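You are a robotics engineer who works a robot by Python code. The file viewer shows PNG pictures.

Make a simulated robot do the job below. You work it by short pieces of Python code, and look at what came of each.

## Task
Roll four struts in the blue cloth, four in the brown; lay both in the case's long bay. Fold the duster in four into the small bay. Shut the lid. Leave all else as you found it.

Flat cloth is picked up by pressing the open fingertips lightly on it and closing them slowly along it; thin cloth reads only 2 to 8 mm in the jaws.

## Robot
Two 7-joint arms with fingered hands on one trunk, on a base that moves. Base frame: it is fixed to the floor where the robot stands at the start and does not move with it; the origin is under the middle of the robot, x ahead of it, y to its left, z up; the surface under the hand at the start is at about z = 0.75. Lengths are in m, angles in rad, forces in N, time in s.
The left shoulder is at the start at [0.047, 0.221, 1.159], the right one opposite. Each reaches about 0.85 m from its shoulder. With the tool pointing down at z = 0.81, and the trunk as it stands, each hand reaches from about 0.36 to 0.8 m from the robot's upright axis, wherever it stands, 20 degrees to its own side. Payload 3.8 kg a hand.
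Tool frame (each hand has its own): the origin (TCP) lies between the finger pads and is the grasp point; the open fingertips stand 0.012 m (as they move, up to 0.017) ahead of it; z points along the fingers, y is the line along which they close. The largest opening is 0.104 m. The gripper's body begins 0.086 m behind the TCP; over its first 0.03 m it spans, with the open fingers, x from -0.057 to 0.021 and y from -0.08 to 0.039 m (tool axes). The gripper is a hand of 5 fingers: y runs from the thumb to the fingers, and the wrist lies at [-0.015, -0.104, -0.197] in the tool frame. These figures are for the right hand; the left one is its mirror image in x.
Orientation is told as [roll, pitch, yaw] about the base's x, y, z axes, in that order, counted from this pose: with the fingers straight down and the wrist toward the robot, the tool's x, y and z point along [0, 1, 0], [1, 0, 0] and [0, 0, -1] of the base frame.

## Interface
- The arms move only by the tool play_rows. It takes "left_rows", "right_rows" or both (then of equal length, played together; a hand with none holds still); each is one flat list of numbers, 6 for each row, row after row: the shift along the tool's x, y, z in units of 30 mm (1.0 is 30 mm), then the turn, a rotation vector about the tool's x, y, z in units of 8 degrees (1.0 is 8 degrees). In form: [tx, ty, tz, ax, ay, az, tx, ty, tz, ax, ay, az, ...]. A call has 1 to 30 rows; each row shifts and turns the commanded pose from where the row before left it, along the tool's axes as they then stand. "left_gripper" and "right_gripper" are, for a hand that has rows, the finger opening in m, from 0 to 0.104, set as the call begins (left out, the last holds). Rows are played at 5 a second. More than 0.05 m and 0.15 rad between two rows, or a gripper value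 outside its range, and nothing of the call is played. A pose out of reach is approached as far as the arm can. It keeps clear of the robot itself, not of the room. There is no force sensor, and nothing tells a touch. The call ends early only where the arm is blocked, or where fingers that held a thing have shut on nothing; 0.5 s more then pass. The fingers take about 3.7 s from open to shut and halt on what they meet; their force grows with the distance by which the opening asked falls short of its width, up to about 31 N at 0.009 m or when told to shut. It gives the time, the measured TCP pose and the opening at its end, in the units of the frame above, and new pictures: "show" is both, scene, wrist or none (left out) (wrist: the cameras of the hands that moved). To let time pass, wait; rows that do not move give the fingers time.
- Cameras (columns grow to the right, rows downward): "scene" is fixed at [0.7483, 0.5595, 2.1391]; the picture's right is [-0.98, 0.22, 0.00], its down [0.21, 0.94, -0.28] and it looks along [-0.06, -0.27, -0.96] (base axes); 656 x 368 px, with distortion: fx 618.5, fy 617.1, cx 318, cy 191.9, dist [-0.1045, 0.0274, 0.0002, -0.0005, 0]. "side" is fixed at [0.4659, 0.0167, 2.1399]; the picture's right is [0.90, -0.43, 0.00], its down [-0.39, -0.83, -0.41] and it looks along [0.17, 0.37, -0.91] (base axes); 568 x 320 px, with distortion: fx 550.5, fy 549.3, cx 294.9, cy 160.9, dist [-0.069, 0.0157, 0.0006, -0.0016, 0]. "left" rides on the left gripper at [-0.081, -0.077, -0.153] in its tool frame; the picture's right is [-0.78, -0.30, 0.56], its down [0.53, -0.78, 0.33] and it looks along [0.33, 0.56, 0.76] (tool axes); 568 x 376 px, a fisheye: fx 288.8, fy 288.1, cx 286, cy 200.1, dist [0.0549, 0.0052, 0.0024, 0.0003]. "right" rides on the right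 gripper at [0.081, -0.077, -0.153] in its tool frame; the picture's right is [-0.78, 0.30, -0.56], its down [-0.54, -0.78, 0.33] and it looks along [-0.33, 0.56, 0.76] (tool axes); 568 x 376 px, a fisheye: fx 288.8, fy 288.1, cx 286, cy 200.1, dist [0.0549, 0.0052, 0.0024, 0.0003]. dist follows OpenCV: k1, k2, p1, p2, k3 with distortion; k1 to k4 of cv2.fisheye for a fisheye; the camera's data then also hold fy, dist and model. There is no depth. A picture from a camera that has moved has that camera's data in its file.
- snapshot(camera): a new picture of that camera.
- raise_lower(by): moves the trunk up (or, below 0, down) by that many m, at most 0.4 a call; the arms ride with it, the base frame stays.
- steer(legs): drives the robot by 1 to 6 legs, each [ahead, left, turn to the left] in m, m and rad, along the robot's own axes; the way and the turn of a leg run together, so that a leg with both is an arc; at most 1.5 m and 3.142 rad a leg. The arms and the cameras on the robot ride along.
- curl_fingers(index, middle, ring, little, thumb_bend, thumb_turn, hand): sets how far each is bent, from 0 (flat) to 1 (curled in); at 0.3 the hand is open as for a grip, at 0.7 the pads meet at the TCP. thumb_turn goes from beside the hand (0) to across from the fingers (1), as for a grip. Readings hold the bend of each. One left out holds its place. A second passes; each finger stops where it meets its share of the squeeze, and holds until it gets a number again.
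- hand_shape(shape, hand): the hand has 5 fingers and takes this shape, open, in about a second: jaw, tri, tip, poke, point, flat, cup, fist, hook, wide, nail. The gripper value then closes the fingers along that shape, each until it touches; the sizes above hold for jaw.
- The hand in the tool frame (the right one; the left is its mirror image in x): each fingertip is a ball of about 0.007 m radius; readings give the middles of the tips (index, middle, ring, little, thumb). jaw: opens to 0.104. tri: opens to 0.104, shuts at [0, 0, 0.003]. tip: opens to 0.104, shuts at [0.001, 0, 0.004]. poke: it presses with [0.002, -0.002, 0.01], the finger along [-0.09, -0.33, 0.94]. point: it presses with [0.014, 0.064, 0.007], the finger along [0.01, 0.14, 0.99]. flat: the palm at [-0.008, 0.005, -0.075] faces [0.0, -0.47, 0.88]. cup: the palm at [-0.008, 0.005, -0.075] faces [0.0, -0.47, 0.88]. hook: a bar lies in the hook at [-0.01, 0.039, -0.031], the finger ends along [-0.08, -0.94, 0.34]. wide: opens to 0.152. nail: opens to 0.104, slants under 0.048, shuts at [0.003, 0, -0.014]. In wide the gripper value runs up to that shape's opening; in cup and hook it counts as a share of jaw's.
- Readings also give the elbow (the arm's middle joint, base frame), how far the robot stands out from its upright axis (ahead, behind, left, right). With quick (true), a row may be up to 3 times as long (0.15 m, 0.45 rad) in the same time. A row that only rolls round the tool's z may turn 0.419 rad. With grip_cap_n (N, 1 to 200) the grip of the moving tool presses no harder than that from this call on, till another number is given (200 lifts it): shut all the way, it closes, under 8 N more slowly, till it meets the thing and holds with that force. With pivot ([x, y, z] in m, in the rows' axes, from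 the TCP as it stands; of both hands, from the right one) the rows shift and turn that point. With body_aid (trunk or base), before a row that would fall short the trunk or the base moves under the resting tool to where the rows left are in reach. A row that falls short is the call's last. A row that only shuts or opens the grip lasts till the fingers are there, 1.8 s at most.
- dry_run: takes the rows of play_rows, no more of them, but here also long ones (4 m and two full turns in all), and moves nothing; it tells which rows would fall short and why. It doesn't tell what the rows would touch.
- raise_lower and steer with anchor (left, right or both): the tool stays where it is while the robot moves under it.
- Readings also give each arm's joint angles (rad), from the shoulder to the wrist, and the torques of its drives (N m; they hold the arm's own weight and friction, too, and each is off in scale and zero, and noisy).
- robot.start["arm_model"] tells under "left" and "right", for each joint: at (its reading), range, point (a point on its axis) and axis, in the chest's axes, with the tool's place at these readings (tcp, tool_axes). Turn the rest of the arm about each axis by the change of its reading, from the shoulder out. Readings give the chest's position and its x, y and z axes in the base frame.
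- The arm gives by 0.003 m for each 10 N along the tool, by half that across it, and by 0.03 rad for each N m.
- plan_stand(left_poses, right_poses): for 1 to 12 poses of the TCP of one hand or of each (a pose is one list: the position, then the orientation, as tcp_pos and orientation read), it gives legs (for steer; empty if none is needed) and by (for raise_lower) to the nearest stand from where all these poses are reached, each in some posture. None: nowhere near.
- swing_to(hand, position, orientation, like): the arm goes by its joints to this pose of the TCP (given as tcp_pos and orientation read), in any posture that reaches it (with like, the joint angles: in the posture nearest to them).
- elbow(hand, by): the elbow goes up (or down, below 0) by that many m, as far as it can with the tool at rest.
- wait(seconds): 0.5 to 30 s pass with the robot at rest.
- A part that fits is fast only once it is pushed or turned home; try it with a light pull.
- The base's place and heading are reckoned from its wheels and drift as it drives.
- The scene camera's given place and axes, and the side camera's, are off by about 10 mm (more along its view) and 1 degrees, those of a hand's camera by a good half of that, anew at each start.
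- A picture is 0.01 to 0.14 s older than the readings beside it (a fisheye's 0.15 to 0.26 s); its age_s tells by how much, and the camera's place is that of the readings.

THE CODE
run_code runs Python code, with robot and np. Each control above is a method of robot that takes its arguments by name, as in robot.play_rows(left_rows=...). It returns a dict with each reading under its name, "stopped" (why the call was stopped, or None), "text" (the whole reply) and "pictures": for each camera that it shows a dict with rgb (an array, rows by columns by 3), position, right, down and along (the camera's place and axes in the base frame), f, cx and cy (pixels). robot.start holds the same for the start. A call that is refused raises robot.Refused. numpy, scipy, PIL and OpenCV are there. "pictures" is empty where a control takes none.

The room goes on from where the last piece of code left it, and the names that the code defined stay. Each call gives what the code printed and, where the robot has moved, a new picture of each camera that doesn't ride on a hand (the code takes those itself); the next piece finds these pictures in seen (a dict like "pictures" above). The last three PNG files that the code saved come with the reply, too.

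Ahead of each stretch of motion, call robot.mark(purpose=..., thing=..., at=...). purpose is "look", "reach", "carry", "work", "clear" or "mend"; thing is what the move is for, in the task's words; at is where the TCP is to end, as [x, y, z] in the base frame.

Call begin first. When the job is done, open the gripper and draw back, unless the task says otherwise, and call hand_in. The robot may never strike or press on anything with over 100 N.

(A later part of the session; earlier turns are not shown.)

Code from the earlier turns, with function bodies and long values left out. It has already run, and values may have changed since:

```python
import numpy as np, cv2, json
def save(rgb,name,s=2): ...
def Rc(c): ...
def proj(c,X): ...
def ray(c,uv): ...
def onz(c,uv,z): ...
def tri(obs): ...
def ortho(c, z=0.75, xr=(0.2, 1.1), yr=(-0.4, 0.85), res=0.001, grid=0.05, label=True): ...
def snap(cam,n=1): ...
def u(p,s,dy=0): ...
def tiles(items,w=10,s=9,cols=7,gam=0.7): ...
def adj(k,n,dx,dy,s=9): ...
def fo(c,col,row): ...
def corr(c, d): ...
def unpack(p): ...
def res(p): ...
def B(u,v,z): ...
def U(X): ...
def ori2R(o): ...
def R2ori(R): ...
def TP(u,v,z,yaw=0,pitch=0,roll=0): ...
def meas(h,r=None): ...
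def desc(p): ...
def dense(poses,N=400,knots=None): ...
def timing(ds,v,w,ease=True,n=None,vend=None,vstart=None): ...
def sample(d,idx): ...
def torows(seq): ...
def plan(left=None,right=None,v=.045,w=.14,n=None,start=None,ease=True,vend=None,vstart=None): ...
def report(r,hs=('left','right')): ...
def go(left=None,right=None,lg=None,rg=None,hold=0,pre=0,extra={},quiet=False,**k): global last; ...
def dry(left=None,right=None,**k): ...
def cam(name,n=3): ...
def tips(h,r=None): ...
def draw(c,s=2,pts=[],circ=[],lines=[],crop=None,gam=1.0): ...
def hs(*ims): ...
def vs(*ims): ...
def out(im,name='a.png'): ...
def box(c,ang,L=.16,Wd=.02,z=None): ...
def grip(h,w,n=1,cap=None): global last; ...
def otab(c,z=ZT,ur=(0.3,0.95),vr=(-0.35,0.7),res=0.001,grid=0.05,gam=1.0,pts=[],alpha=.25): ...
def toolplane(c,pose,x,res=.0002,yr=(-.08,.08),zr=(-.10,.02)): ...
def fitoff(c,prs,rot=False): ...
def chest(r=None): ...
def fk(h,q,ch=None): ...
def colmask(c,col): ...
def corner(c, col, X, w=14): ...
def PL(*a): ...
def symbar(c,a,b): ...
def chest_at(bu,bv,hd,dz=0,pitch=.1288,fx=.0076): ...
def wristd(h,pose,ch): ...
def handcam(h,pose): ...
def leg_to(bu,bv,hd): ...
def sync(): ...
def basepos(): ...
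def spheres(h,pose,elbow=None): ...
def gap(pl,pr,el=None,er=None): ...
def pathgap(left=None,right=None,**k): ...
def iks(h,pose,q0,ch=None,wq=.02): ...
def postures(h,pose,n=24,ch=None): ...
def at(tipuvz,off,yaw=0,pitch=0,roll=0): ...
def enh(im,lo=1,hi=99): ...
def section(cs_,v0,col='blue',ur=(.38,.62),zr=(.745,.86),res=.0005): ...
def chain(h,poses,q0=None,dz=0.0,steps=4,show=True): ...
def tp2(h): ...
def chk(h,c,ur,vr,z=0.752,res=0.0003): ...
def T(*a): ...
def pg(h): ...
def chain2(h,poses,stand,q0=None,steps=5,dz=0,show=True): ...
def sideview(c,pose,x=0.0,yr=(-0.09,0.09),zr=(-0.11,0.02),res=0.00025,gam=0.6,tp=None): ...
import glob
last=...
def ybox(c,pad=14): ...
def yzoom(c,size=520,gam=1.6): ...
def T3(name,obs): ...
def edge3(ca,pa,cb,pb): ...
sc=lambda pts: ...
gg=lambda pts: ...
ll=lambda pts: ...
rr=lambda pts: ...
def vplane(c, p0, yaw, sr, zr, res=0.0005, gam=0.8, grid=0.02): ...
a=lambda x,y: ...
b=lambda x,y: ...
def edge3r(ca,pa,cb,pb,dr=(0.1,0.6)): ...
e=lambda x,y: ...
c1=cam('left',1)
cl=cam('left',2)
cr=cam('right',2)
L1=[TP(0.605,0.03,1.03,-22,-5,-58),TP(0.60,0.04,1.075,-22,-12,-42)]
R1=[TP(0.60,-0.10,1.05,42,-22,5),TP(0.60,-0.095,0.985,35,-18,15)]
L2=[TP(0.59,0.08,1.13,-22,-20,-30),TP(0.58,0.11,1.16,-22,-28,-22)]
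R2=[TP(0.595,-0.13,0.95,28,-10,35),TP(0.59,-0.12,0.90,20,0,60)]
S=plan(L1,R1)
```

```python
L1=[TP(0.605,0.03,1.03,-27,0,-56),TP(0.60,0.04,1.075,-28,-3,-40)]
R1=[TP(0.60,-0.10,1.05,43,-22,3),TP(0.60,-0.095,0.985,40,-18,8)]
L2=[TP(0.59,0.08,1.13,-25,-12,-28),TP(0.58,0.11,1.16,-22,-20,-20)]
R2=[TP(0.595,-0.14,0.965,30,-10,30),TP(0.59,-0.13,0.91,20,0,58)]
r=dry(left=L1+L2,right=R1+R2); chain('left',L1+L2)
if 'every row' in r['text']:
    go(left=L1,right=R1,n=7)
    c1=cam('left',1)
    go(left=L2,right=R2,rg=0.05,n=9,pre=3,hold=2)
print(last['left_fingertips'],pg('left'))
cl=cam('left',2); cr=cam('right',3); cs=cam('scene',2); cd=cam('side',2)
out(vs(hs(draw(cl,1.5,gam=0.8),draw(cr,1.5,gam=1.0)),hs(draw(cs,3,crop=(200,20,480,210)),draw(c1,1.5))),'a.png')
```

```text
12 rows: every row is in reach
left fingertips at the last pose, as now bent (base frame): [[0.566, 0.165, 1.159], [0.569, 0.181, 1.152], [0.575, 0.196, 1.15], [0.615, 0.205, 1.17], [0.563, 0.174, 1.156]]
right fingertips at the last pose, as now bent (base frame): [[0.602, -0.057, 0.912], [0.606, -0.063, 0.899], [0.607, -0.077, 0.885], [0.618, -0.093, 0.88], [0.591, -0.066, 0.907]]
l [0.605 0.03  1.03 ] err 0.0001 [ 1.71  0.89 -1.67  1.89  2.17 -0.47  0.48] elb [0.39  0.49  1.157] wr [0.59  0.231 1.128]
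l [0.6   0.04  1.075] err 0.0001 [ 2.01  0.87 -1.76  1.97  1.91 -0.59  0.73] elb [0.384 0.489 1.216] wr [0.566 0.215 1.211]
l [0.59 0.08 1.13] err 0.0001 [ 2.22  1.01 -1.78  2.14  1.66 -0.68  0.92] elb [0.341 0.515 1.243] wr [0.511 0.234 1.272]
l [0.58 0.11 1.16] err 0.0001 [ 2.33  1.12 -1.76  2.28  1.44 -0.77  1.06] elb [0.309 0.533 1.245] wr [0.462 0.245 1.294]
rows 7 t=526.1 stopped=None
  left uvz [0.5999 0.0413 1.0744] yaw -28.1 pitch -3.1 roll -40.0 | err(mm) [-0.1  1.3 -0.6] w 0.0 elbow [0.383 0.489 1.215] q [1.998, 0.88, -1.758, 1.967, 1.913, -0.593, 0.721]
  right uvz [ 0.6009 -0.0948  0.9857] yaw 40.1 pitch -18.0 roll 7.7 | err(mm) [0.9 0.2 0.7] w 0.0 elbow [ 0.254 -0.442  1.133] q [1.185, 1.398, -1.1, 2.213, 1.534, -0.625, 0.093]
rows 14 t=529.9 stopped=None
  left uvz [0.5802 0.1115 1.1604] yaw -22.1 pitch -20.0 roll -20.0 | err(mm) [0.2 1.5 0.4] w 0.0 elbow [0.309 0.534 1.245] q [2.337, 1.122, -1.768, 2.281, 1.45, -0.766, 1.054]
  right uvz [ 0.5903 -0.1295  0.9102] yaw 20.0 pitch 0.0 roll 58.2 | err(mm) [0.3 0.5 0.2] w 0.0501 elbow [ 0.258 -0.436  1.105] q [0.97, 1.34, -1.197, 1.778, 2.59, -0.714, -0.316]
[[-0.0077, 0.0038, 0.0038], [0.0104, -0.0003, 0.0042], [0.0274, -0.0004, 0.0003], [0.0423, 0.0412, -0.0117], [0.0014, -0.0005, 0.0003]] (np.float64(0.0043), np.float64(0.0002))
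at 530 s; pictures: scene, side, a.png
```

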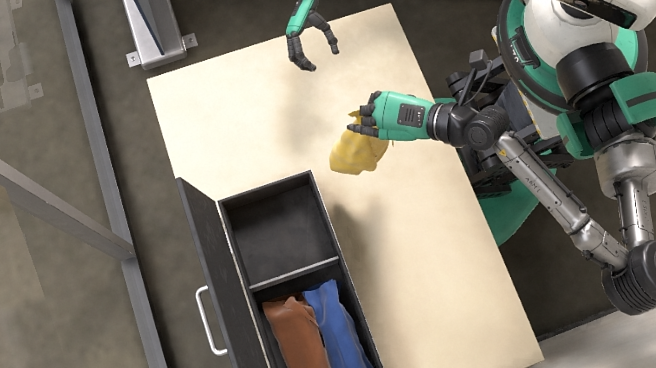

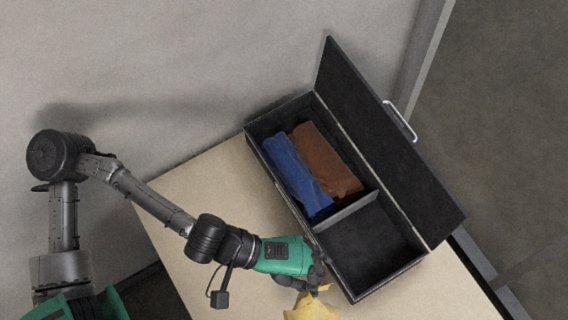

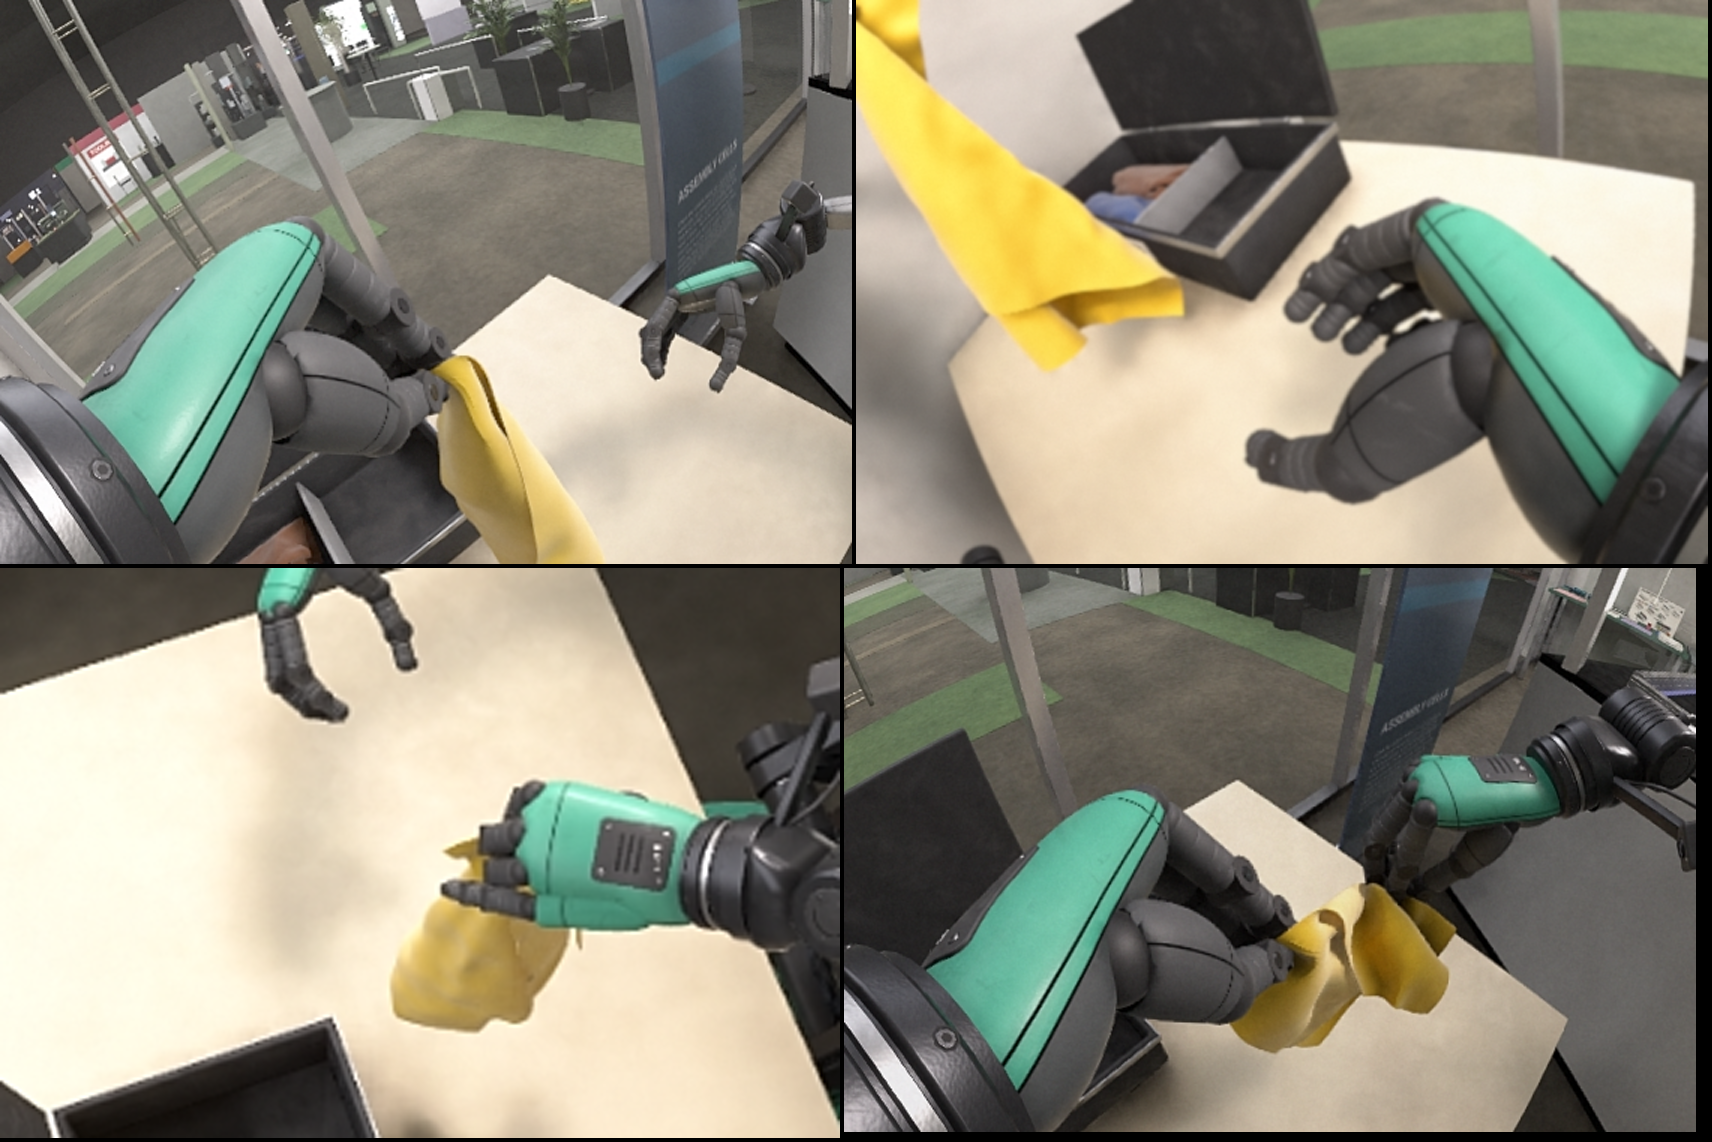

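```python
cl=cam('left',3); cr=cam('right',5); cs=cam('scene',4); cd=cam('side',3)
print(U(cr['position']))
out(vs(hs(draw(cl,1.5,gam=0.8),draw(cr,1.5,gam=1.3)),hs(draw(cs,4,crop=(290,60,470,200)),vplane(cr,(0.58,0.11),-10,(-0.15,0.15),(0.76,1.18),res=0.0007,gam=1.4),draw(cd,3,crop=(240,230,380,320)))),'a.png')
```

```text
[ 0.5475 -0.2333  1.0538]
at 531 s; pictures: a.png
```

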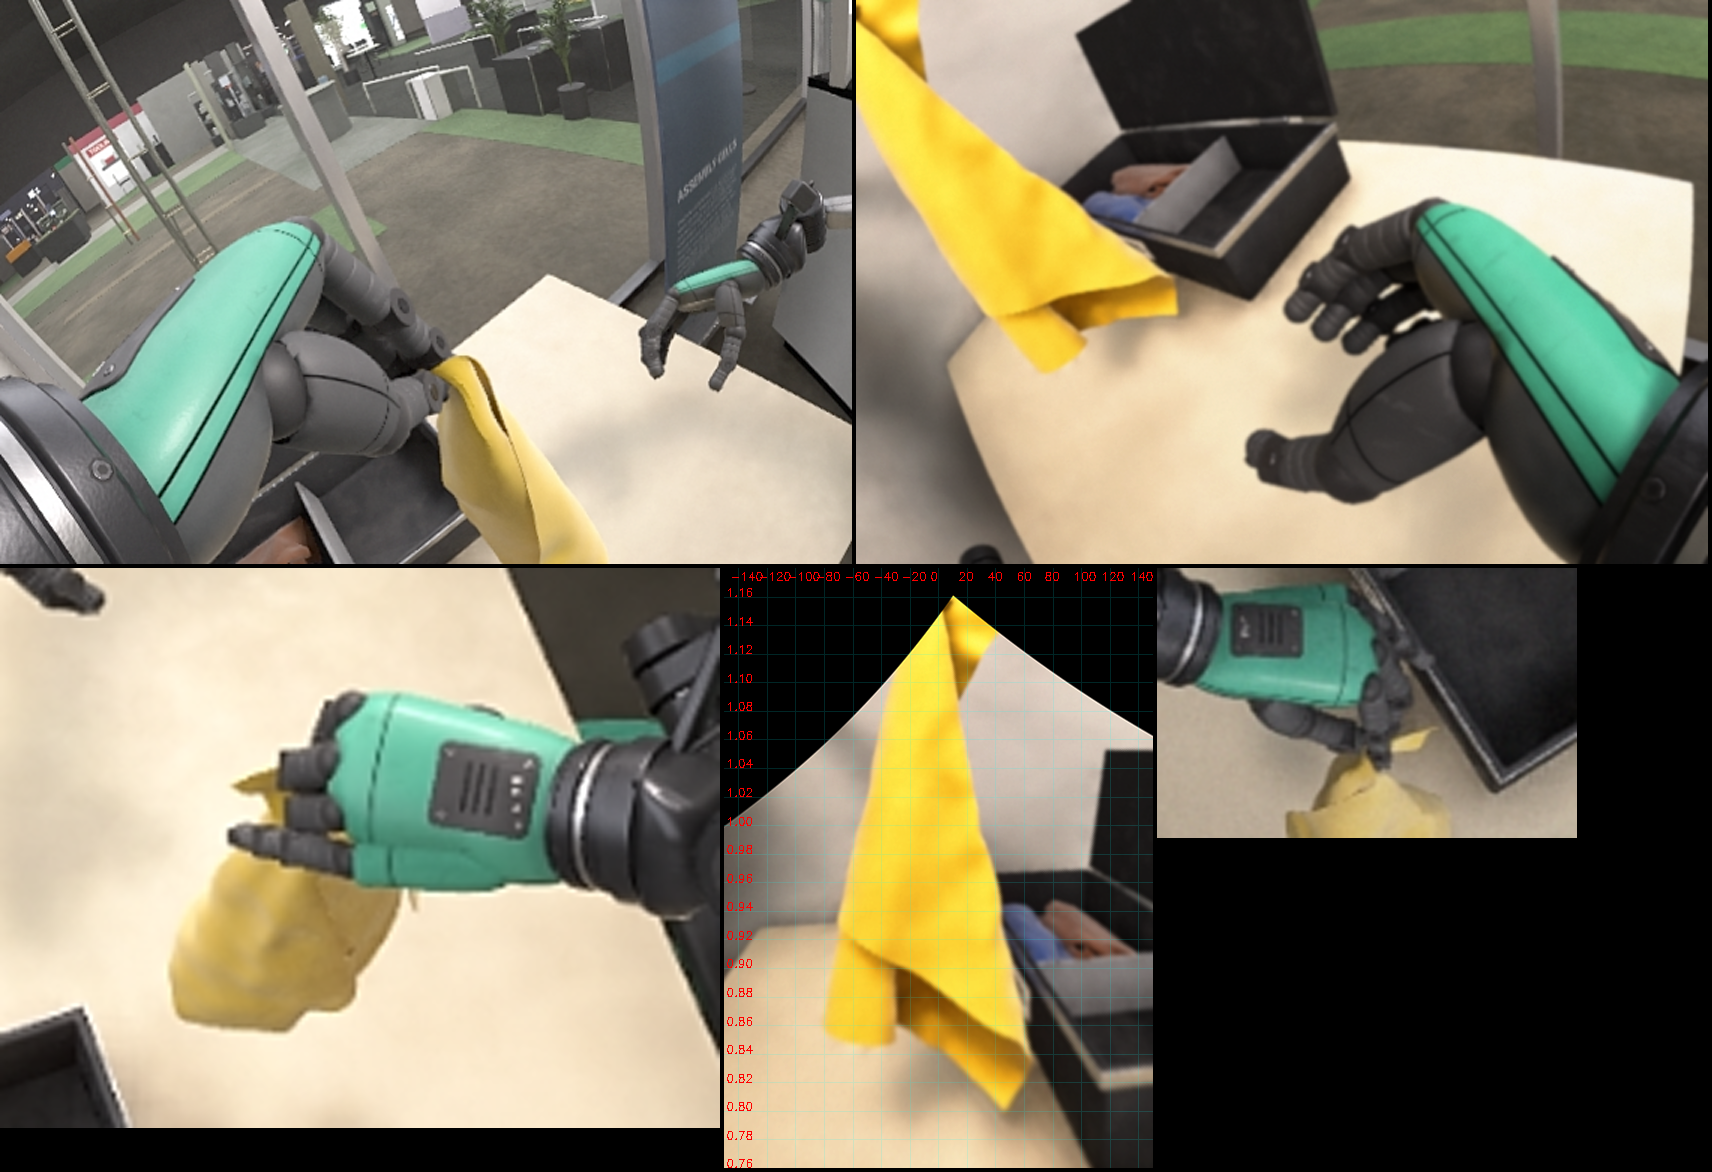

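```python
cl=cam('left',4); cr=cam('right',8); cs=cam('scene',8); cd=cam('side',8)
out(hs(otab(cs,1.10,(0.46,0.70),(0.0,0.26),0.0004,0.02,gam=1.3),otab(cd,1.10,(0.46,0.70),(0.0,0.26),0.0004,0.02,gam=1.0)),'a.png')
out(hs(draw(cl,4,crop=(260,200,440,376),gam=1.3),draw(cr,3,crop=(0,0,260,270),gam=2.0)),'b.png')
print([U(t).round(3) for t in tips('left')])
```

```text
[array([0.581, 0.102, 1.161]), array([0.585, 0.118, 1.153]), array([0.593, 0.134, 1.151]), array([0.634, 0.137, 1.171]), array([0.58 , 0.113, 1.16 ])]
at 531 s; pictures: a.png, b.png
```

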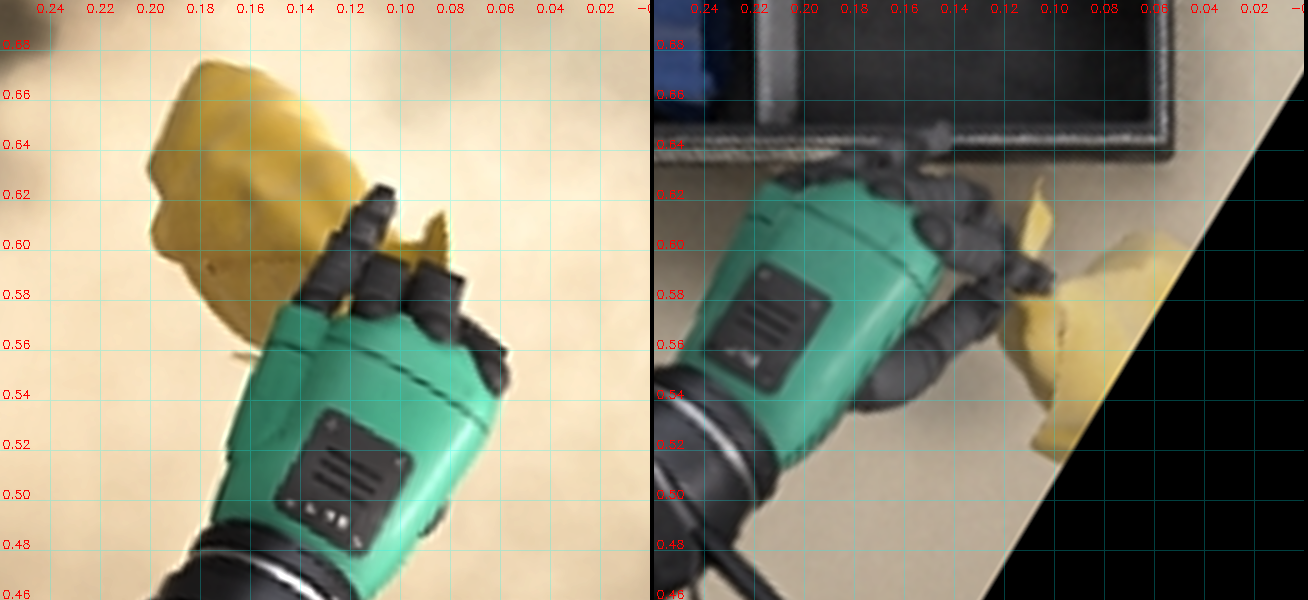

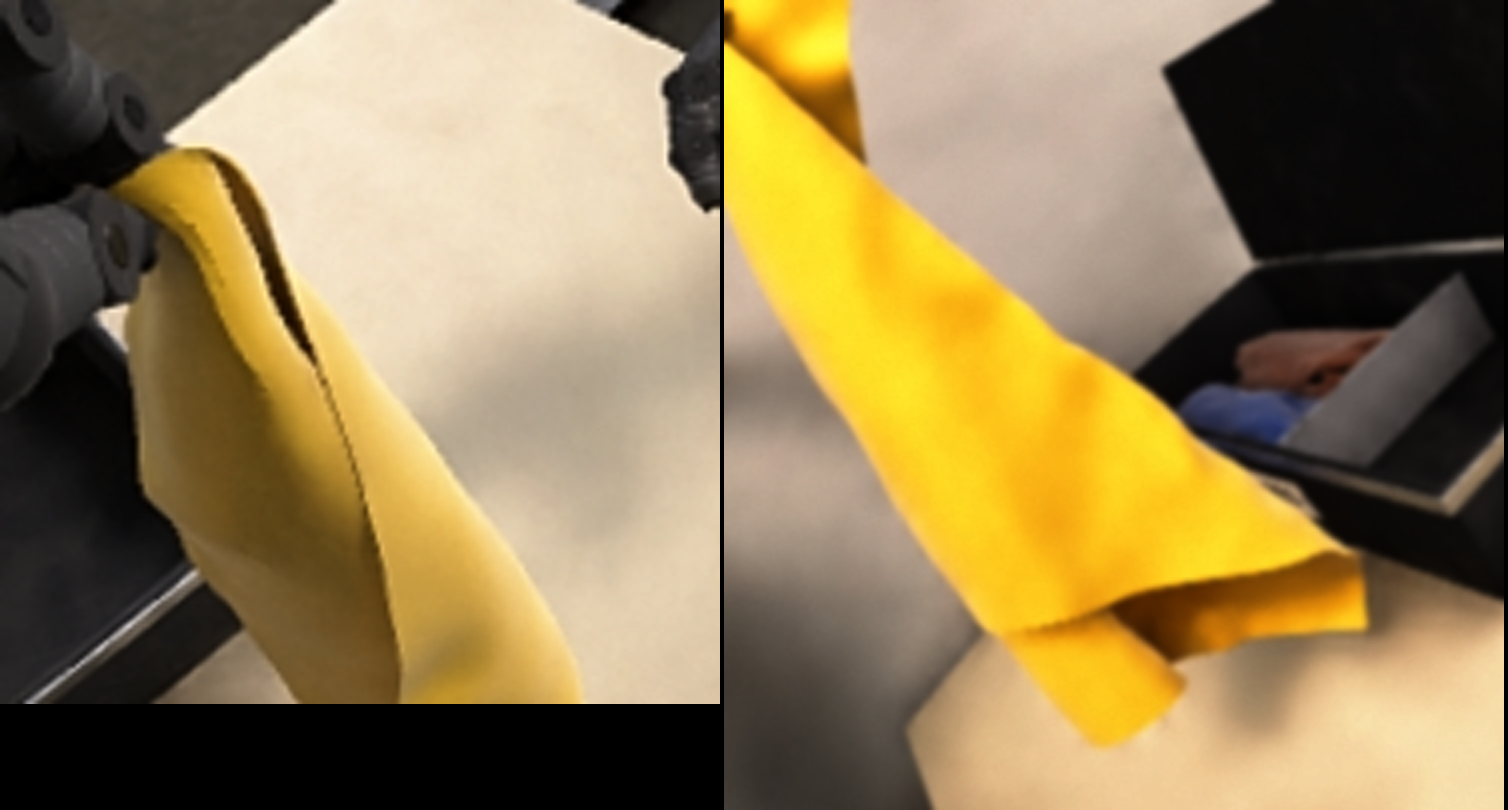

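```python
rr=lambda x,y:((x-724)/3,y/3)
pS=lambda u_,v_:proj(cs,B(u_,v_,1.10)); pD=lambda u_,v_:proj(cd,B(u_,v_,1.10))
T3('K + scene spike',[(cr,rr(990,632)),(cs,pS(0.558,0.166))])
T3('K + side corner',[(cr,rr(990,632)),(cd,pD(0.522,0.108))])
T3('tube + side corner',[(cr,rr(1100,745)),(cd,pD(0.522,0.108))])
T3('tube + scene spike',[(cr,rr(1100,745)),(cs,pS(0.558,0.166))])
T3('lowest + scene',[(cr,rr(1367,629)),(cs,pS(0.675,0.178))])
T3('far fold + scene',[(cr,rr(1358,555)),(cs,pS(0.675,0.178))])
T3('tail',[(cs,pS(0.615,0.083)),(cd,pD(0.629,0.104))])
ll=lambda x,y:(260+x/4,200+y/4)
print('edge seen by left cam'); edge3r(cl,[ll(315,365),ll(345,440),ll(370,520),ll(390,610),ll(400,700)],cr,[rr(724,225),rr(780,330),rr(850,425),rr(920,530),rr(990,632)],dr=(0.1,0.5));
# epipolar line of K in the other views
ims=[]
d_=ray(cr,rr(990,632)); X=cr['position']+np.linspace(0.25,0.45,11)[:,None]*d_/np.linalg.norm(d_); print(np.round([U(x) for x in X],3))
for c_,s_,cp in ((cs,6,(320,90,440,190)),(cd,6,(250,240,370,320)),(cl,3,(250,200,450,376))):
    im=draw(c_,s_,crop=cp).copy()
    for i,q in enumerate((proj(c_,X)-cp[:2])*s_): cv2.circle(im,(int(q[0]),int(q[1])),3,(255,0,0),1); cv2.putText(im,str(i),(int(q[0])+4,int(q[1])),0,0.4,(0,0,255),1)
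    ims.append(im)
out(hs(*ims),'a.png')
```

```text
K + scene spike [0.5149 0.1149 0.9311] [[ 2.3 -1.7]
 [ 1.5 -0.6]]
K + side corner [0.5206 0.1301 0.9277] [[ 4.9 -7. ]
 [-3.8  3.1]]
tube + side corner [0.5179 0.1391 0.8505] [[  6.5 -10.6]
 [ -5.8   5.1]]
tube + scene spike [0.505  0.0972 0.8711] [[-0.5  0.4]
 [-0.4  0.1]]
lowest + scene [0.6312 0.094  0.8034] [[ 4.  -3.2]
 [ 3.2 -0.3]]
far fold + scene [0.6437 0.1004 0.8332] [[-0.9  0.7]
 [-0.7  0. ]]
tail [0.6225 0.0986 1.1411] [[-0.1  0. ]
 [-0.1  0. ]]
edge seen by left cam
[0.562 0.097 1.111] d 20.0
[0.55  0.101 1.103] d 3.9
[0.542 0.106 1.085] d 0.1
[0.536 0.112 1.055] d 0.2
[0.531 0.12  1.019] d 0.2
[[0.523 0.002 0.972]
 [0.521 0.02  0.965]
 [0.519 0.039 0.958]
 [0.518 0.058 0.952]
 [0.516 0.077 0.945]
 [0.514 0.095 0.939]
 [0.512 0.114 0.932]
 [0.51  0.133 0.926]
 [0.508 0.152 0.919]
 [0.506 0.171 0.912]
 [0.504 0.189 0.906]]
at 531 s; pictures: none, as the robot has not moved
```

```python
print([i.shape for i in ims]); out(hs(*ims),'c.png')
```

```text
[(600, 720, 3), (480, 720, 3), (528, 600, 3)]
at 531 s; pictures: none, as the robot has not moved
```

```python
import os,time
print(os.getcwd(),[(f,os.path.getsize(f),round(time.time()-os.path.getmtime(f),1)) for f in glob.glob('*.png')])
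im=hs(*ims); print(im.shape,im.dtype); out(cv2.resize(im,None,fx=0.8,fy=0.8),'d.png')
```

```text
/workdir/runs/start0 [('o3.png', 625901, 9071.7), ('t.png', 1252789, 9044.8), ('a.png', 728032, 26.0), ('c.png', 728032, 12.8), ('scene.png', 1333811, 9274.0), ('o1.png', 790593, 9242.3), ('hands.png', 1793592, 9271.0), ('o2.png', 671618, 9241.9), ('side.png', 1302948, 9273.2), ('b.png', 754984, 60.1)]
(600, 2052, 3) uint8
at 531 s; pictures: d.png
```

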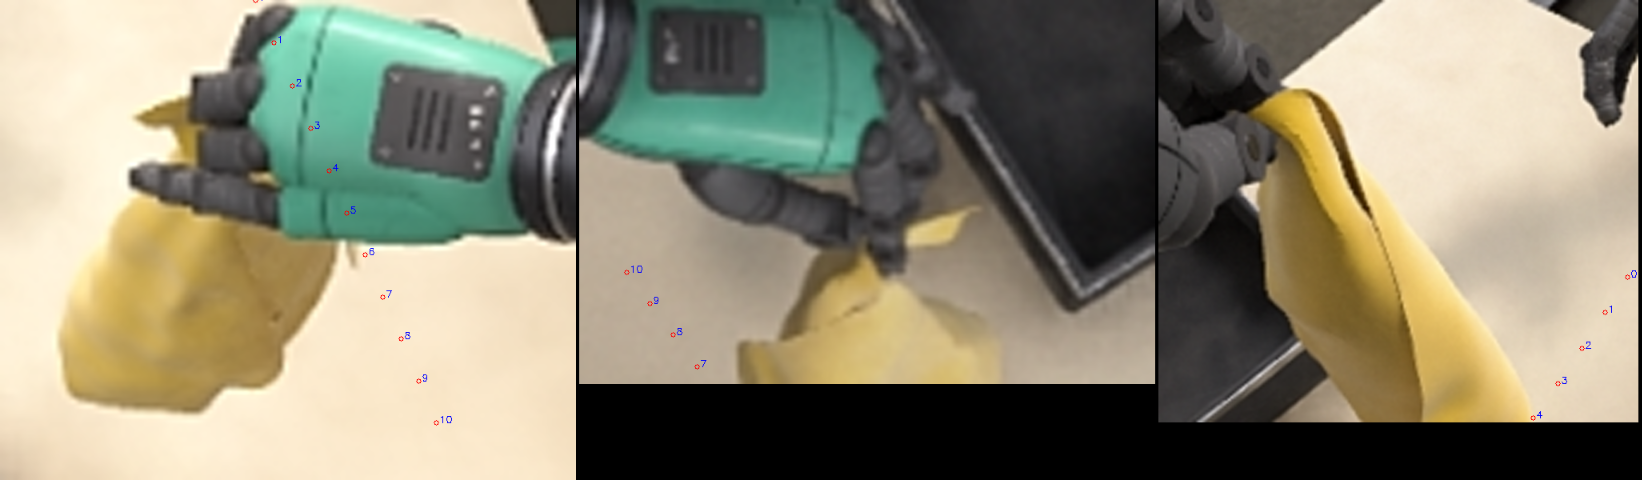

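```python
cr1=cr
Rp=[TP(0.535,-0.035,0.875,2,0,70)]
r=dry(right=Rp); chain('right',Rp); print(pathgap(right=Rp))
if 'every row' in r['text']:
    robot.mark(purpose='reach',thing='duster corner',at=[float(x) for x in B(0.53,0.09,0.88)])
    go(right=Rp,rg=0.05,n=6)
cr=cam('right',8); print(U(cr['position']))
out(hs(draw(cr,1.8,gam=1.6),vplane(cr,(0.56,0.11),-20,(-0.12,0.12),(0.77,1.06),res=0.0004,gam=1.8)),'a.png')
```

```text
6 rows: every row is in reach
right fingertips at the last pose, as now bent (base frame): [[0.567, 0.035, 0.879], [0.568, 0.029, 0.863], [0.569, 0.02, 0.849], [0.575, 0.004, 0.838], [0.503, 0.022, 0.874]]
r [ 0.535 -0.035  0.875] err 0.0008 [ 0.17  1.26 -0.69  2.14  2.85 -0.14 -0.62] elb [ 0.208 -0.431  1.051] wr [ 0.437 -0.229  0.928]
((0.289, (0, 12)), 6)
rows 6 t=532.8 stopped=None
  right uvz [ 0.5357 -0.0345  0.8749] yaw 1.9 pitch -0.3 roll 70.0 | err(mm) [ 0.7  0.5 -0.1] w 0.0501 elbow [ 0.208 -0.43   1.05 ] q [0.157, 1.253, -0.686, 2.138, 2.869, -0.136, -0.639]
[ 0.4627 -0.1482  0.9985]
at 533 s; pictures: scene, side, a.png
```

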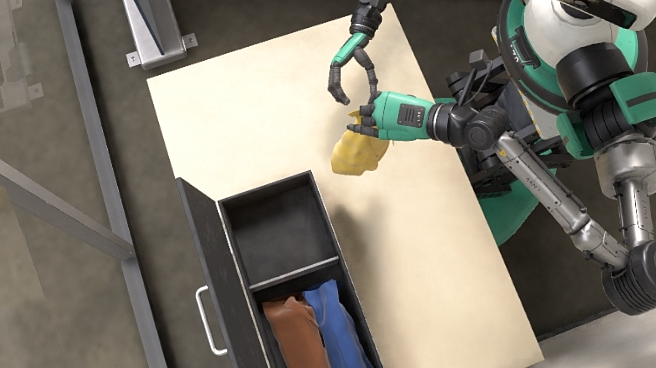

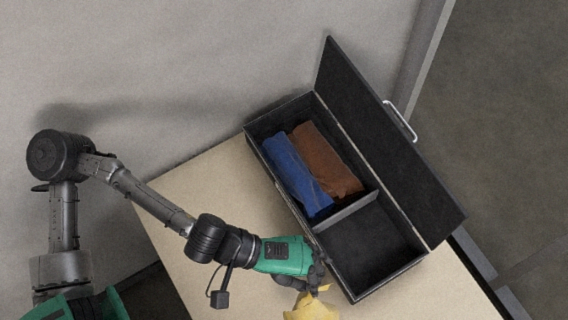

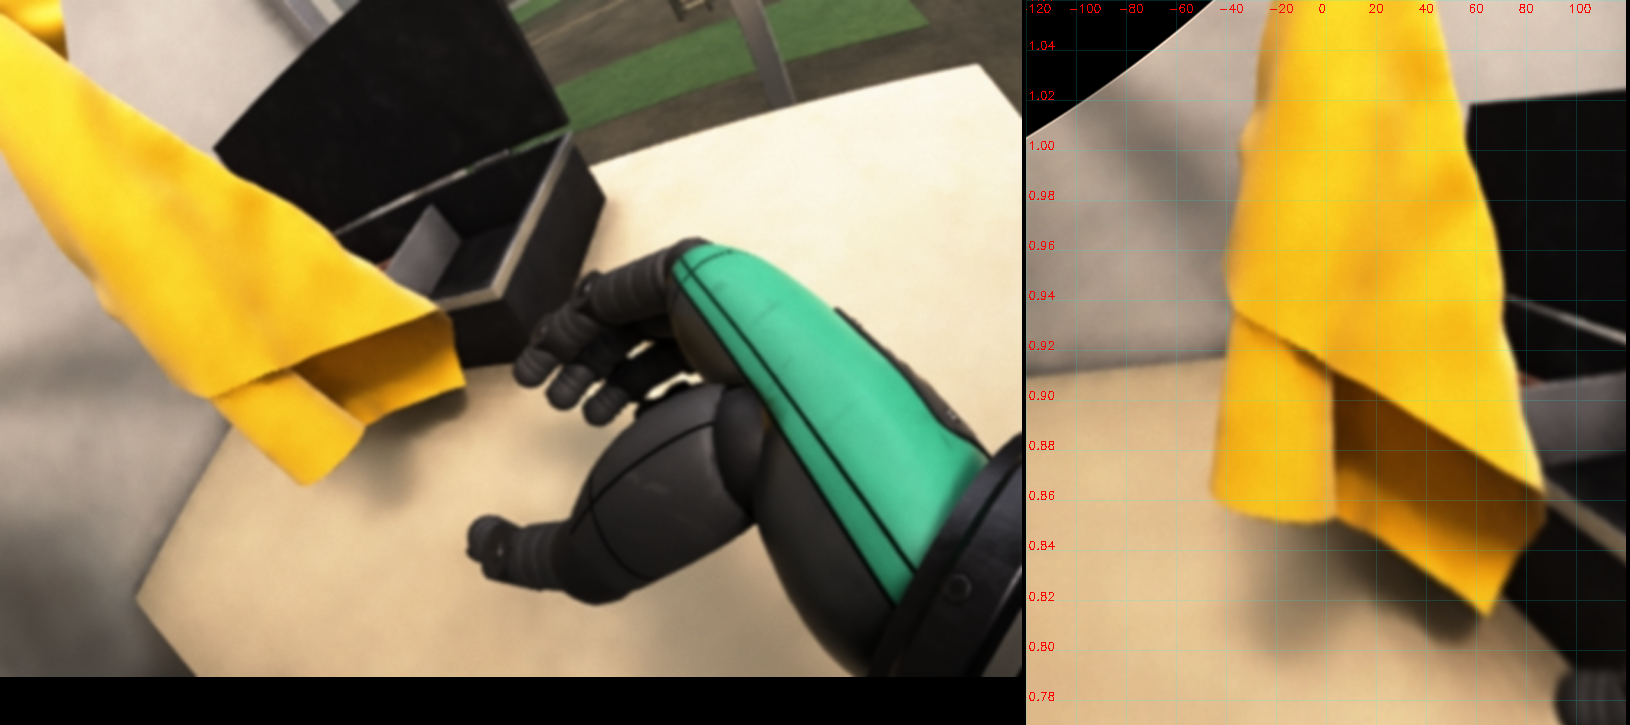

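```python
r2=lambda x,y:(x/1.8,y/1.8)
T3('flap left-bottom',[(cr1,rr(1098,745)),(cr,r2(304,486))])
T3('flap left-bottom+scene',[(cr1,rr(1098,745)),(cr,r2(304,486)),(cs,pS(0.558,0.166))])
T3('flap right-bottom',[(cr1,rr(1186,682)),(cr,r2(365,428))])
T3('K',[(cr1,rr(990,632)),(cr,r2(205,399))])
T3('lowest',[(cr1,rr(1367,629)),(cr,r2(466,384))])
T3('junction',[(cr1,rr(1112,607)),(cr,r2(290,370))])
out(hs(draw(cr1,7,crop=(70,175,180,265),gam=2.2),draw(cr,7,crop=(105,185,225,280),gam=2.2)),'a.png')
```

```text
flap left-bottom [0.5077 0.0764 0.8845] [[-1.1 -0.5]
 [ 1.5  0.3]]
flap left-bottom+scene [0.5072 0.0969 0.8742] [[-0.4 -2.2]
 [-0.7  4.6]
 [-1.2 -0.2]]
flap right-bottom [0.5489 0.074  0.8723] [[ 0.   0.1]
 [-0.  -0.2]]
K [0.5149 0.0788 0.9457] [[-1.1 -0.3]
 [ 1.5  0.2]]
lowest [0.6221 0.0888 0.8108] [[-0.8 -0.6]
 [ 1.1  0.4]]
junction [0.5507 0.0782 0.9183] [[-2.  -1. ]
 [ 2.9  0.8]]
at 533 s; pictures: a.png
```

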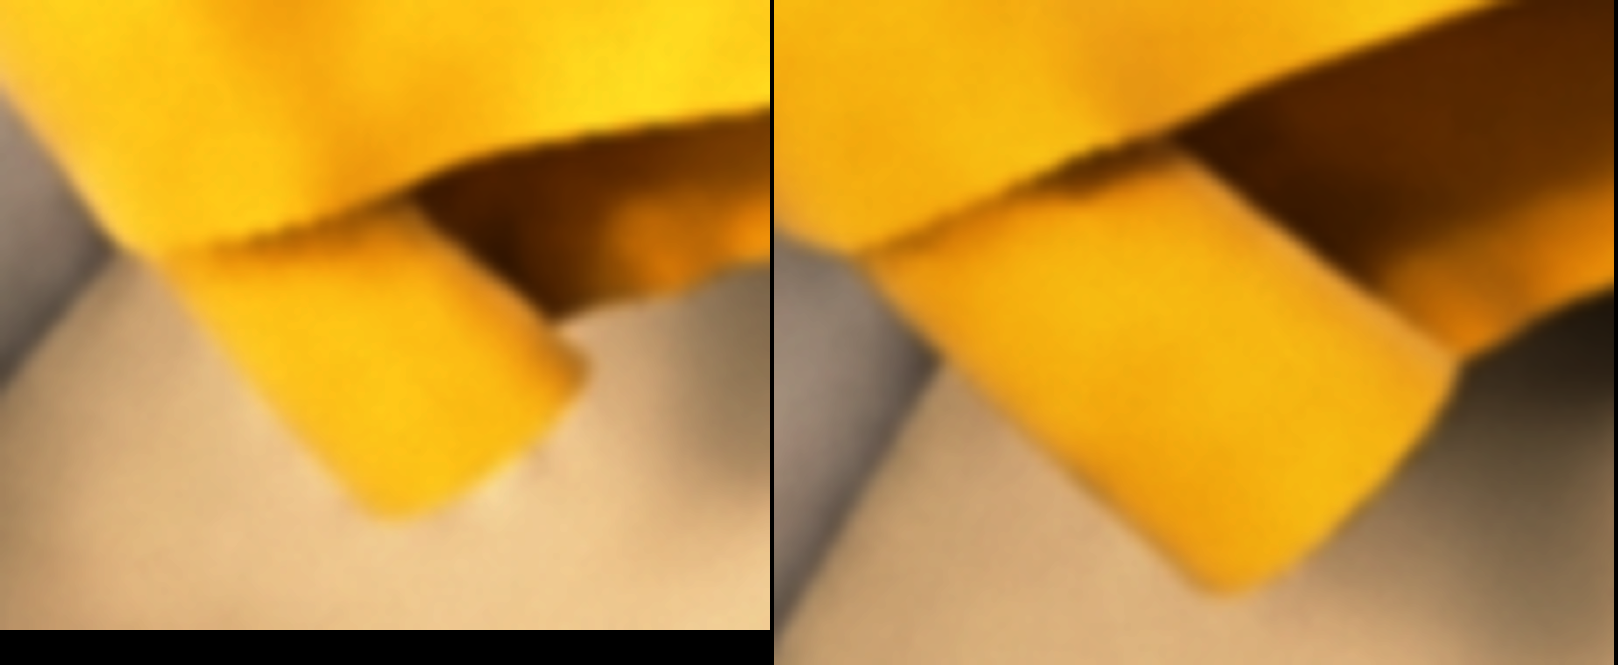

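```python
for yw,rl in ((5,70),(12,72),(0,65)):
    Pg=TP(0.528,0.085,0.883,yw,0,rl); Pp=(Pg[0]-0.05*Pg[1][:,2]+np.array([0,0,-0.012]),Pg[1])
    r=dry(right=[Pp,Pg]); chain('right',[Pp,Pg]); print(pathgap(right=[Pp,Pg]))
Lc=[TP(0.56,0.15,1.12,-18,-18,-12),TP(0.54,0.165,1.06,-12,-14,-5)]
Rc_=[TP(0.535,0.02,0.96,10,-5,50),TP(0.54,-0.04,1.06,12,-14,10)]
chain('left',Lc); chain('right',[Pg]+Rc_)
```

```text
6 rows: every row is in reach
right fingertips at the last pose, as now bent (base frame): [[0.547, 0.155, 0.887], [0.548, 0.149, 0.871], [0.55, 0.14, 0.858], [0.556, 0.124, 0.847], [0.484, 0.139, 0.882]]
r [0.532 0.038 0.888] err 0.0004 [ 0.67  1.16 -1.2   2.18  2.85  0.05 -0.57] elb [ 0.263 -0.416  1.043] wr [ 0.445 -0.161  0.941]
r [0.528 0.085 0.883] err 0.0001 [ 0.77  1.03 -1.33  2.16  2.85  0.18 -0.59] elb [ 0.291 -0.394  1.022] wr [ 0.441 -0.114  0.936]
((0.201, (0, 12)), 6)
6 rows: every row is in reach
right fingertips at the last pose, as now bent (base frame): [[0.545, 0.158, 0.887], [0.547, 0.153, 0.871], [0.55, 0.145, 0.857], [0.558, 0.13, 0.846], [0.484, 0.135, 0.882]]
r [0.538 0.038 0.886] err 0.0003 [ 0.73  1.12 -1.22  2.06  2.69 -0.16 -0.39] elb [ 0.275 -0.41   1.039] wr [ 0.476 -0.171  0.933]
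r [0.528 0.085 0.883] err 0.0001 [ 0.85  1.02 -1.38  2.08  2.66 -0.01 -0.37] elb [ 0.302 -0.393  1.029] wr [ 0.466 -0.125  0.93 ]
((0.203, (0, 12)), 6)
6 rows: every row is in reach
right fingertips at the last pose, as now bent (base frame): [[0.548, 0.152, 0.887], [0.548, 0.145, 0.871], [0.55, 0.135, 0.858], [0.554, 0.118, 0.849], [0.483, 0.142, 0.882]]
r [0.528 0.04  0.892] err 0.0011 [ 0.86  1.2  -1.4   2.29  2.85  0.27 -0.55] elb [ 0.273 -0.42   1.063] wr [ 0.424 -0.146  0.962]
r [0.528 0.085 0.883] err 0.0001 [ 0.93  1.04 -1.5   2.25  2.85  0.4  -0.56] elb [ 0.307 -0.396  1.039] wr [ 0.424 -0.1    0.953]
((0.19, (0, 12)), 6)
l [0.56 0.15 1.12] err 0.0001 [ 2.36  1.22 -1.82  2.44  1.28 -0.93  1.16] elb [0.287 0.547 1.232] wr [0.427 0.252 1.268]
l [0.54  0.165 1.06 ] err 0.0743 [ 2.36  1.13 -1.92  2.5   1.18 -1.12  1.32] elb [0.306 0.535 1.244] wr [0.416 0.224 1.235]
r [0.528 0.085 0.883] err 0.0008 [ 0.92  1.04 -1.5   2.25  2.85  0.4  -0.56] elb [ 0.306 -0.396  1.039] wr [ 0.424 -0.1    0.953]
r [0.535 0.02  0.96 ] err 0.0344 [ 2.28  1.13 -2.56  2.38  2.85  0.2  -0.3 ] elb [ 0.312 -0.416  1.215] wr [ 0.451 -0.161  1.059]
r [ 0.54 -0.04  1.06] err 0.6832 [ 2.44  1.54 -2.56  2.5   2.85  0.21 -1.01] elb [ 0.217 -0.45   1.158] wr [ 0.424 -0.201  1.101]
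at 533 s; pictures: scene, side
```

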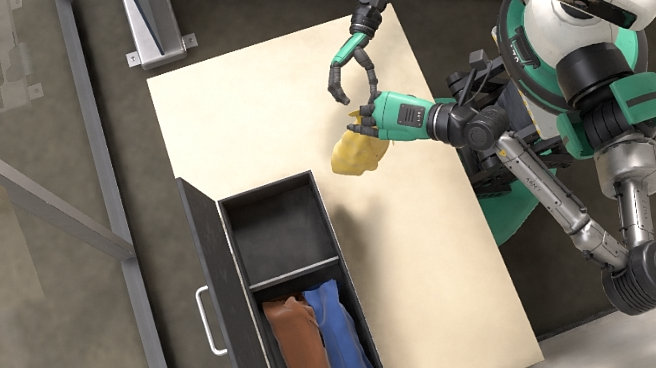

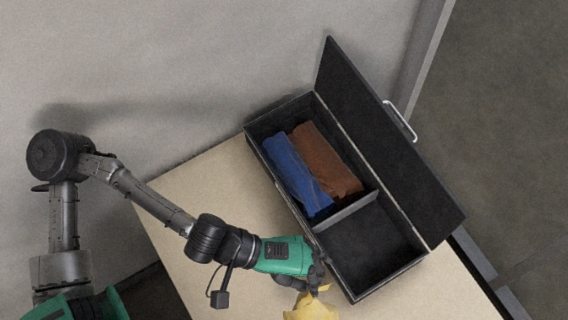

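```python
Pg=TP(0.528,0.091,0.884,22,0,70); Pp=(Pg[0]-0.055*Pg[1][:,2]+np.array([0,0,-0.016]),Pg[1])
Rc_=[TP(0.56,0.02,0.94,24,-3,52),TP(0.59,-0.04,1.02,18,-12,25),TP(0.60,-0.065,1.05,12,-18,10)]
Lc=[TP(0.59,0.14,1.14,-20,-20,-18),TP(0.60,0.175,1.08,-15,-18,-13),TP(0.60,0.185,1.05,-12,-18,-10)]
r=dry(right=[Pp,Pg]+Rc_); chain('right',[Pp,Pg]+Rc_); chain('left',Lc)
print(U(Pp[0]))
```

```text
13 rows: every row is in reach
right fingertips at the last pose, as now bent (base frame): [[0.632, 0.017, 1.057], [0.638, 0.002, 1.054], [0.643, -0.014, 1.055], [0.648, -0.031, 1.065], [0.575, -0.008, 1.037]]
r [0.547 0.043 0.887] err 0.0002 [ 0.86  1.04 -1.25  1.92  2.5  -0.39 -0.21] elb [ 0.302 -0.397  1.037] wr [ 0.522 -0.173  0.94 ]
r [0.528 0.091 0.884] err 0.0001 [ 0.94  0.97 -1.4   1.98  2.4  -0.23 -0.11] elb [ 0.322 -0.383  1.033] wr [ 0.503 -0.125  0.937]
r [0.56 0.02 0.94] err 0.0003 [ 1.45  1.17 -1.65  2.09  2.05 -0.36  0.28] elb [ 0.317 -0.417  1.122] wr [ 0.527 -0.175  1.044]
r [ 0.59 -0.04  1.02] err 0.0002 [ 1.76  1.31 -1.61  2.3   1.27 -0.67  0.94] elb [ 0.285 -0.433  1.164] wr [ 0.489 -0.175  1.167]
r [ 0.6   -0.065  1.05 ] err 0.0001 [ 1.84  1.28 -1.56  2.42  0.95 -0.97  1.18] elb [ 0.291 -0.43   1.175] wr [ 0.455 -0.146  1.2  ]
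l [0.59 0.14 1.14] err 0.0000 [ 2.32  1.19 -1.81  2.31  1.38 -0.78  1.04] elb [0.295 0.544 1.231] wr [0.465 0.266 1.276]
l [0.6   0.175 1.08 ] err 0.0001 [ 2.25  1.25 -1.9   2.37  1.13 -0.84  1.15] elb [0.288 0.551 1.213] wr [0.463 0.273 1.227]
l [0.6   0.185 1.05 ] err 0.0001 [ 2.21  1.25 -1.94  2.42  0.95 -0.9   1.27] elb [0.291 0.551 1.207] wr [0.455 0.266 1.2  ]
[0.5474 0.0431 0.8868]
at 533 s; pictures: scene, side
```

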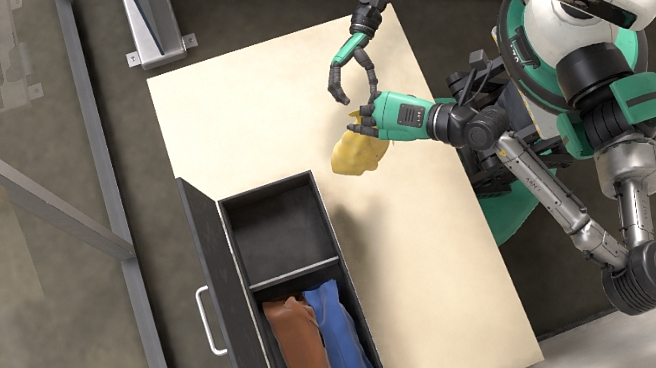

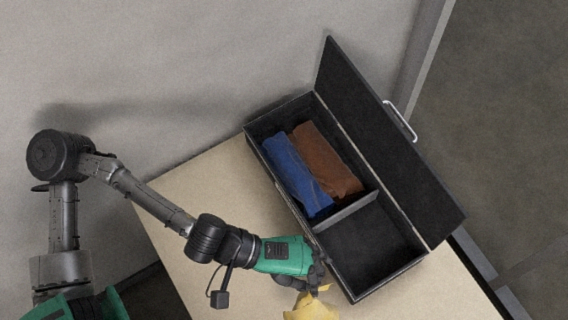

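```python
go(right=[TP(0.533,0.04,0.872,22,0,70)],rg=0.064,n=6)
cr2=cr; cr=cam('right',6); print(U(cr['position']))
im=draw(cr,3,crop=(60,120,400,376),gam=1.6).copy()
for X,col in [(B(0.5077,0.0764,0.8845),(255,0,0)),(B(0.5489,0.074,0.8723),(255,0,0)),(B(0.505,0.097,0.871),(0,255,0))]+[(Pg[0]+Pg[1]@np.array(t),(0,0,255)) for t in (last['right_fingertips'][0],last['right_fingertips'][4])]:
    q=(proj(cr,X)-[60,120])*3; cv2.circle(im,(int(q[0]),int(q[1])),6,col,2)
out(im,'a.png')
```

```text
rows 6 t=534.4 stopped=None
  right uvz [0.5334 0.0404 0.8712] yaw 21.8 pitch 0.2 roll 70.2 | err(mm) [ 0.4  0.4 -0.8] w 0.0627 elbow [ 0.281 -0.396  1.018] q [0.658, 1.028, -1.084, 1.93, 2.374, -0.419, -0.171]
[ 0.5046 -0.0905  0.9949]
at 534 s; pictures: scene, side, a.png
```

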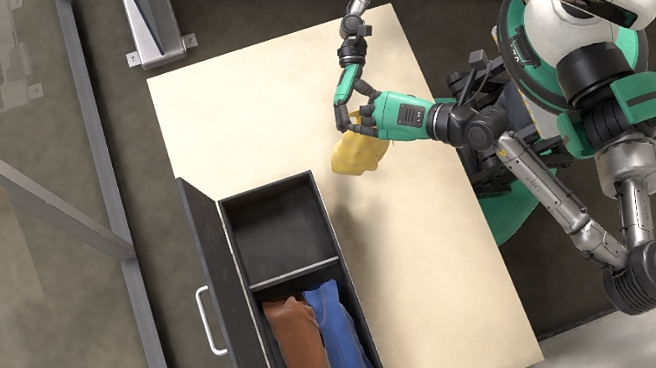

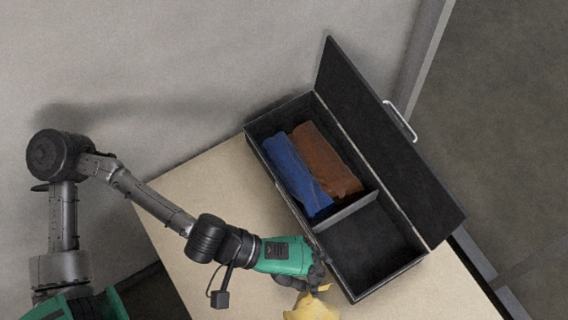

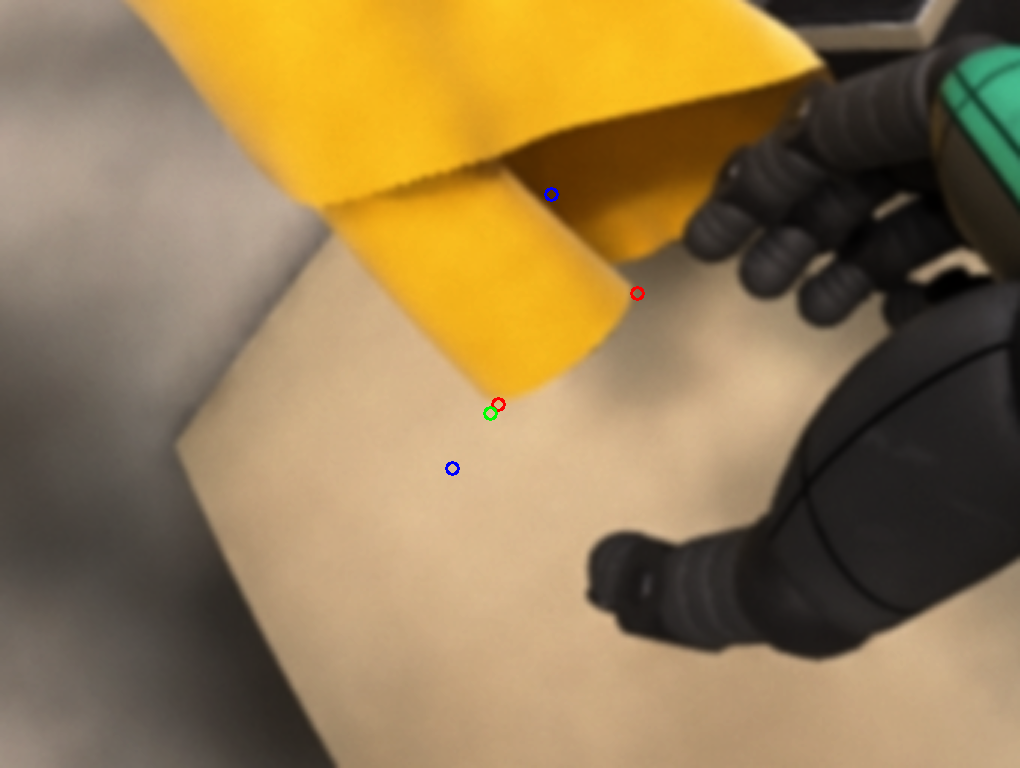

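```python
P=[TP(0.529,0.075,0.884,22,0,75),TP(0.527,0.090,0.897,22,0,78)]
r=dry(right=P)
go(right=P,n=5)
c1=cam('right',2)
go(right=[TP(0.525,0.090,0.897,22,0,78)],rg=0.0,n=9,extra={'grip_cap_n':20})
print(last['right_fingertips'],pg('right'))
cr=cam('right',3)
out(hs(draw(c1,2.6,crop=(60,120,400,376),gam=1.6),draw(cr,2.6,crop=(60,120,400,376),gam=1.6)),'a.png')
```

```text
4 rows: every row is in reach
right fingertips at the last pose, as now bent (base frame): [[0.547, 0.171, 0.902], [0.549, 0.168, 0.885], [0.552, 0.161, 0.87], [0.561, 0.149, 0.857], [0.478, 0.131, 0.896]]
rows 5 t=535.7 stopped=None
  right uvz [0.5274 0.0907 0.8966] yaw 22.0 pitch 0.0 roll 78.0 | err(mm) [ 0.4  0.7 -0.4] w 0.0627 elbow [ 0.292 -0.373  0.993] q [0.644, 0.908, -1.079, 1.936, 2.384, -0.37, -0.126]
rows 9 t=540.5 stopped=None
  right uvz [0.5262 0.0911 0.8973] yaw 22.0 pitch 0.0 roll 78.0 | err(mm) [1.2 1.1 0.3] w 0.0 elbow [ 0.291 -0.373  0.993] q [0.644, 0.911, -1.08, 1.943, 2.382, -0.367, -0.122]
[[0.0052, 0.0046, 0.0051], [-0.0094, 0.0005, 0.0054], [-0.0268, 0.0001, 0.0006], [-0.0431, 0.0018, -0.0117], [0.0002, -0.0066, 0.0046]] (np.float64(0.0112), np.float64(0.0071))
at 541 s; pictures: scene, side, a.png
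```

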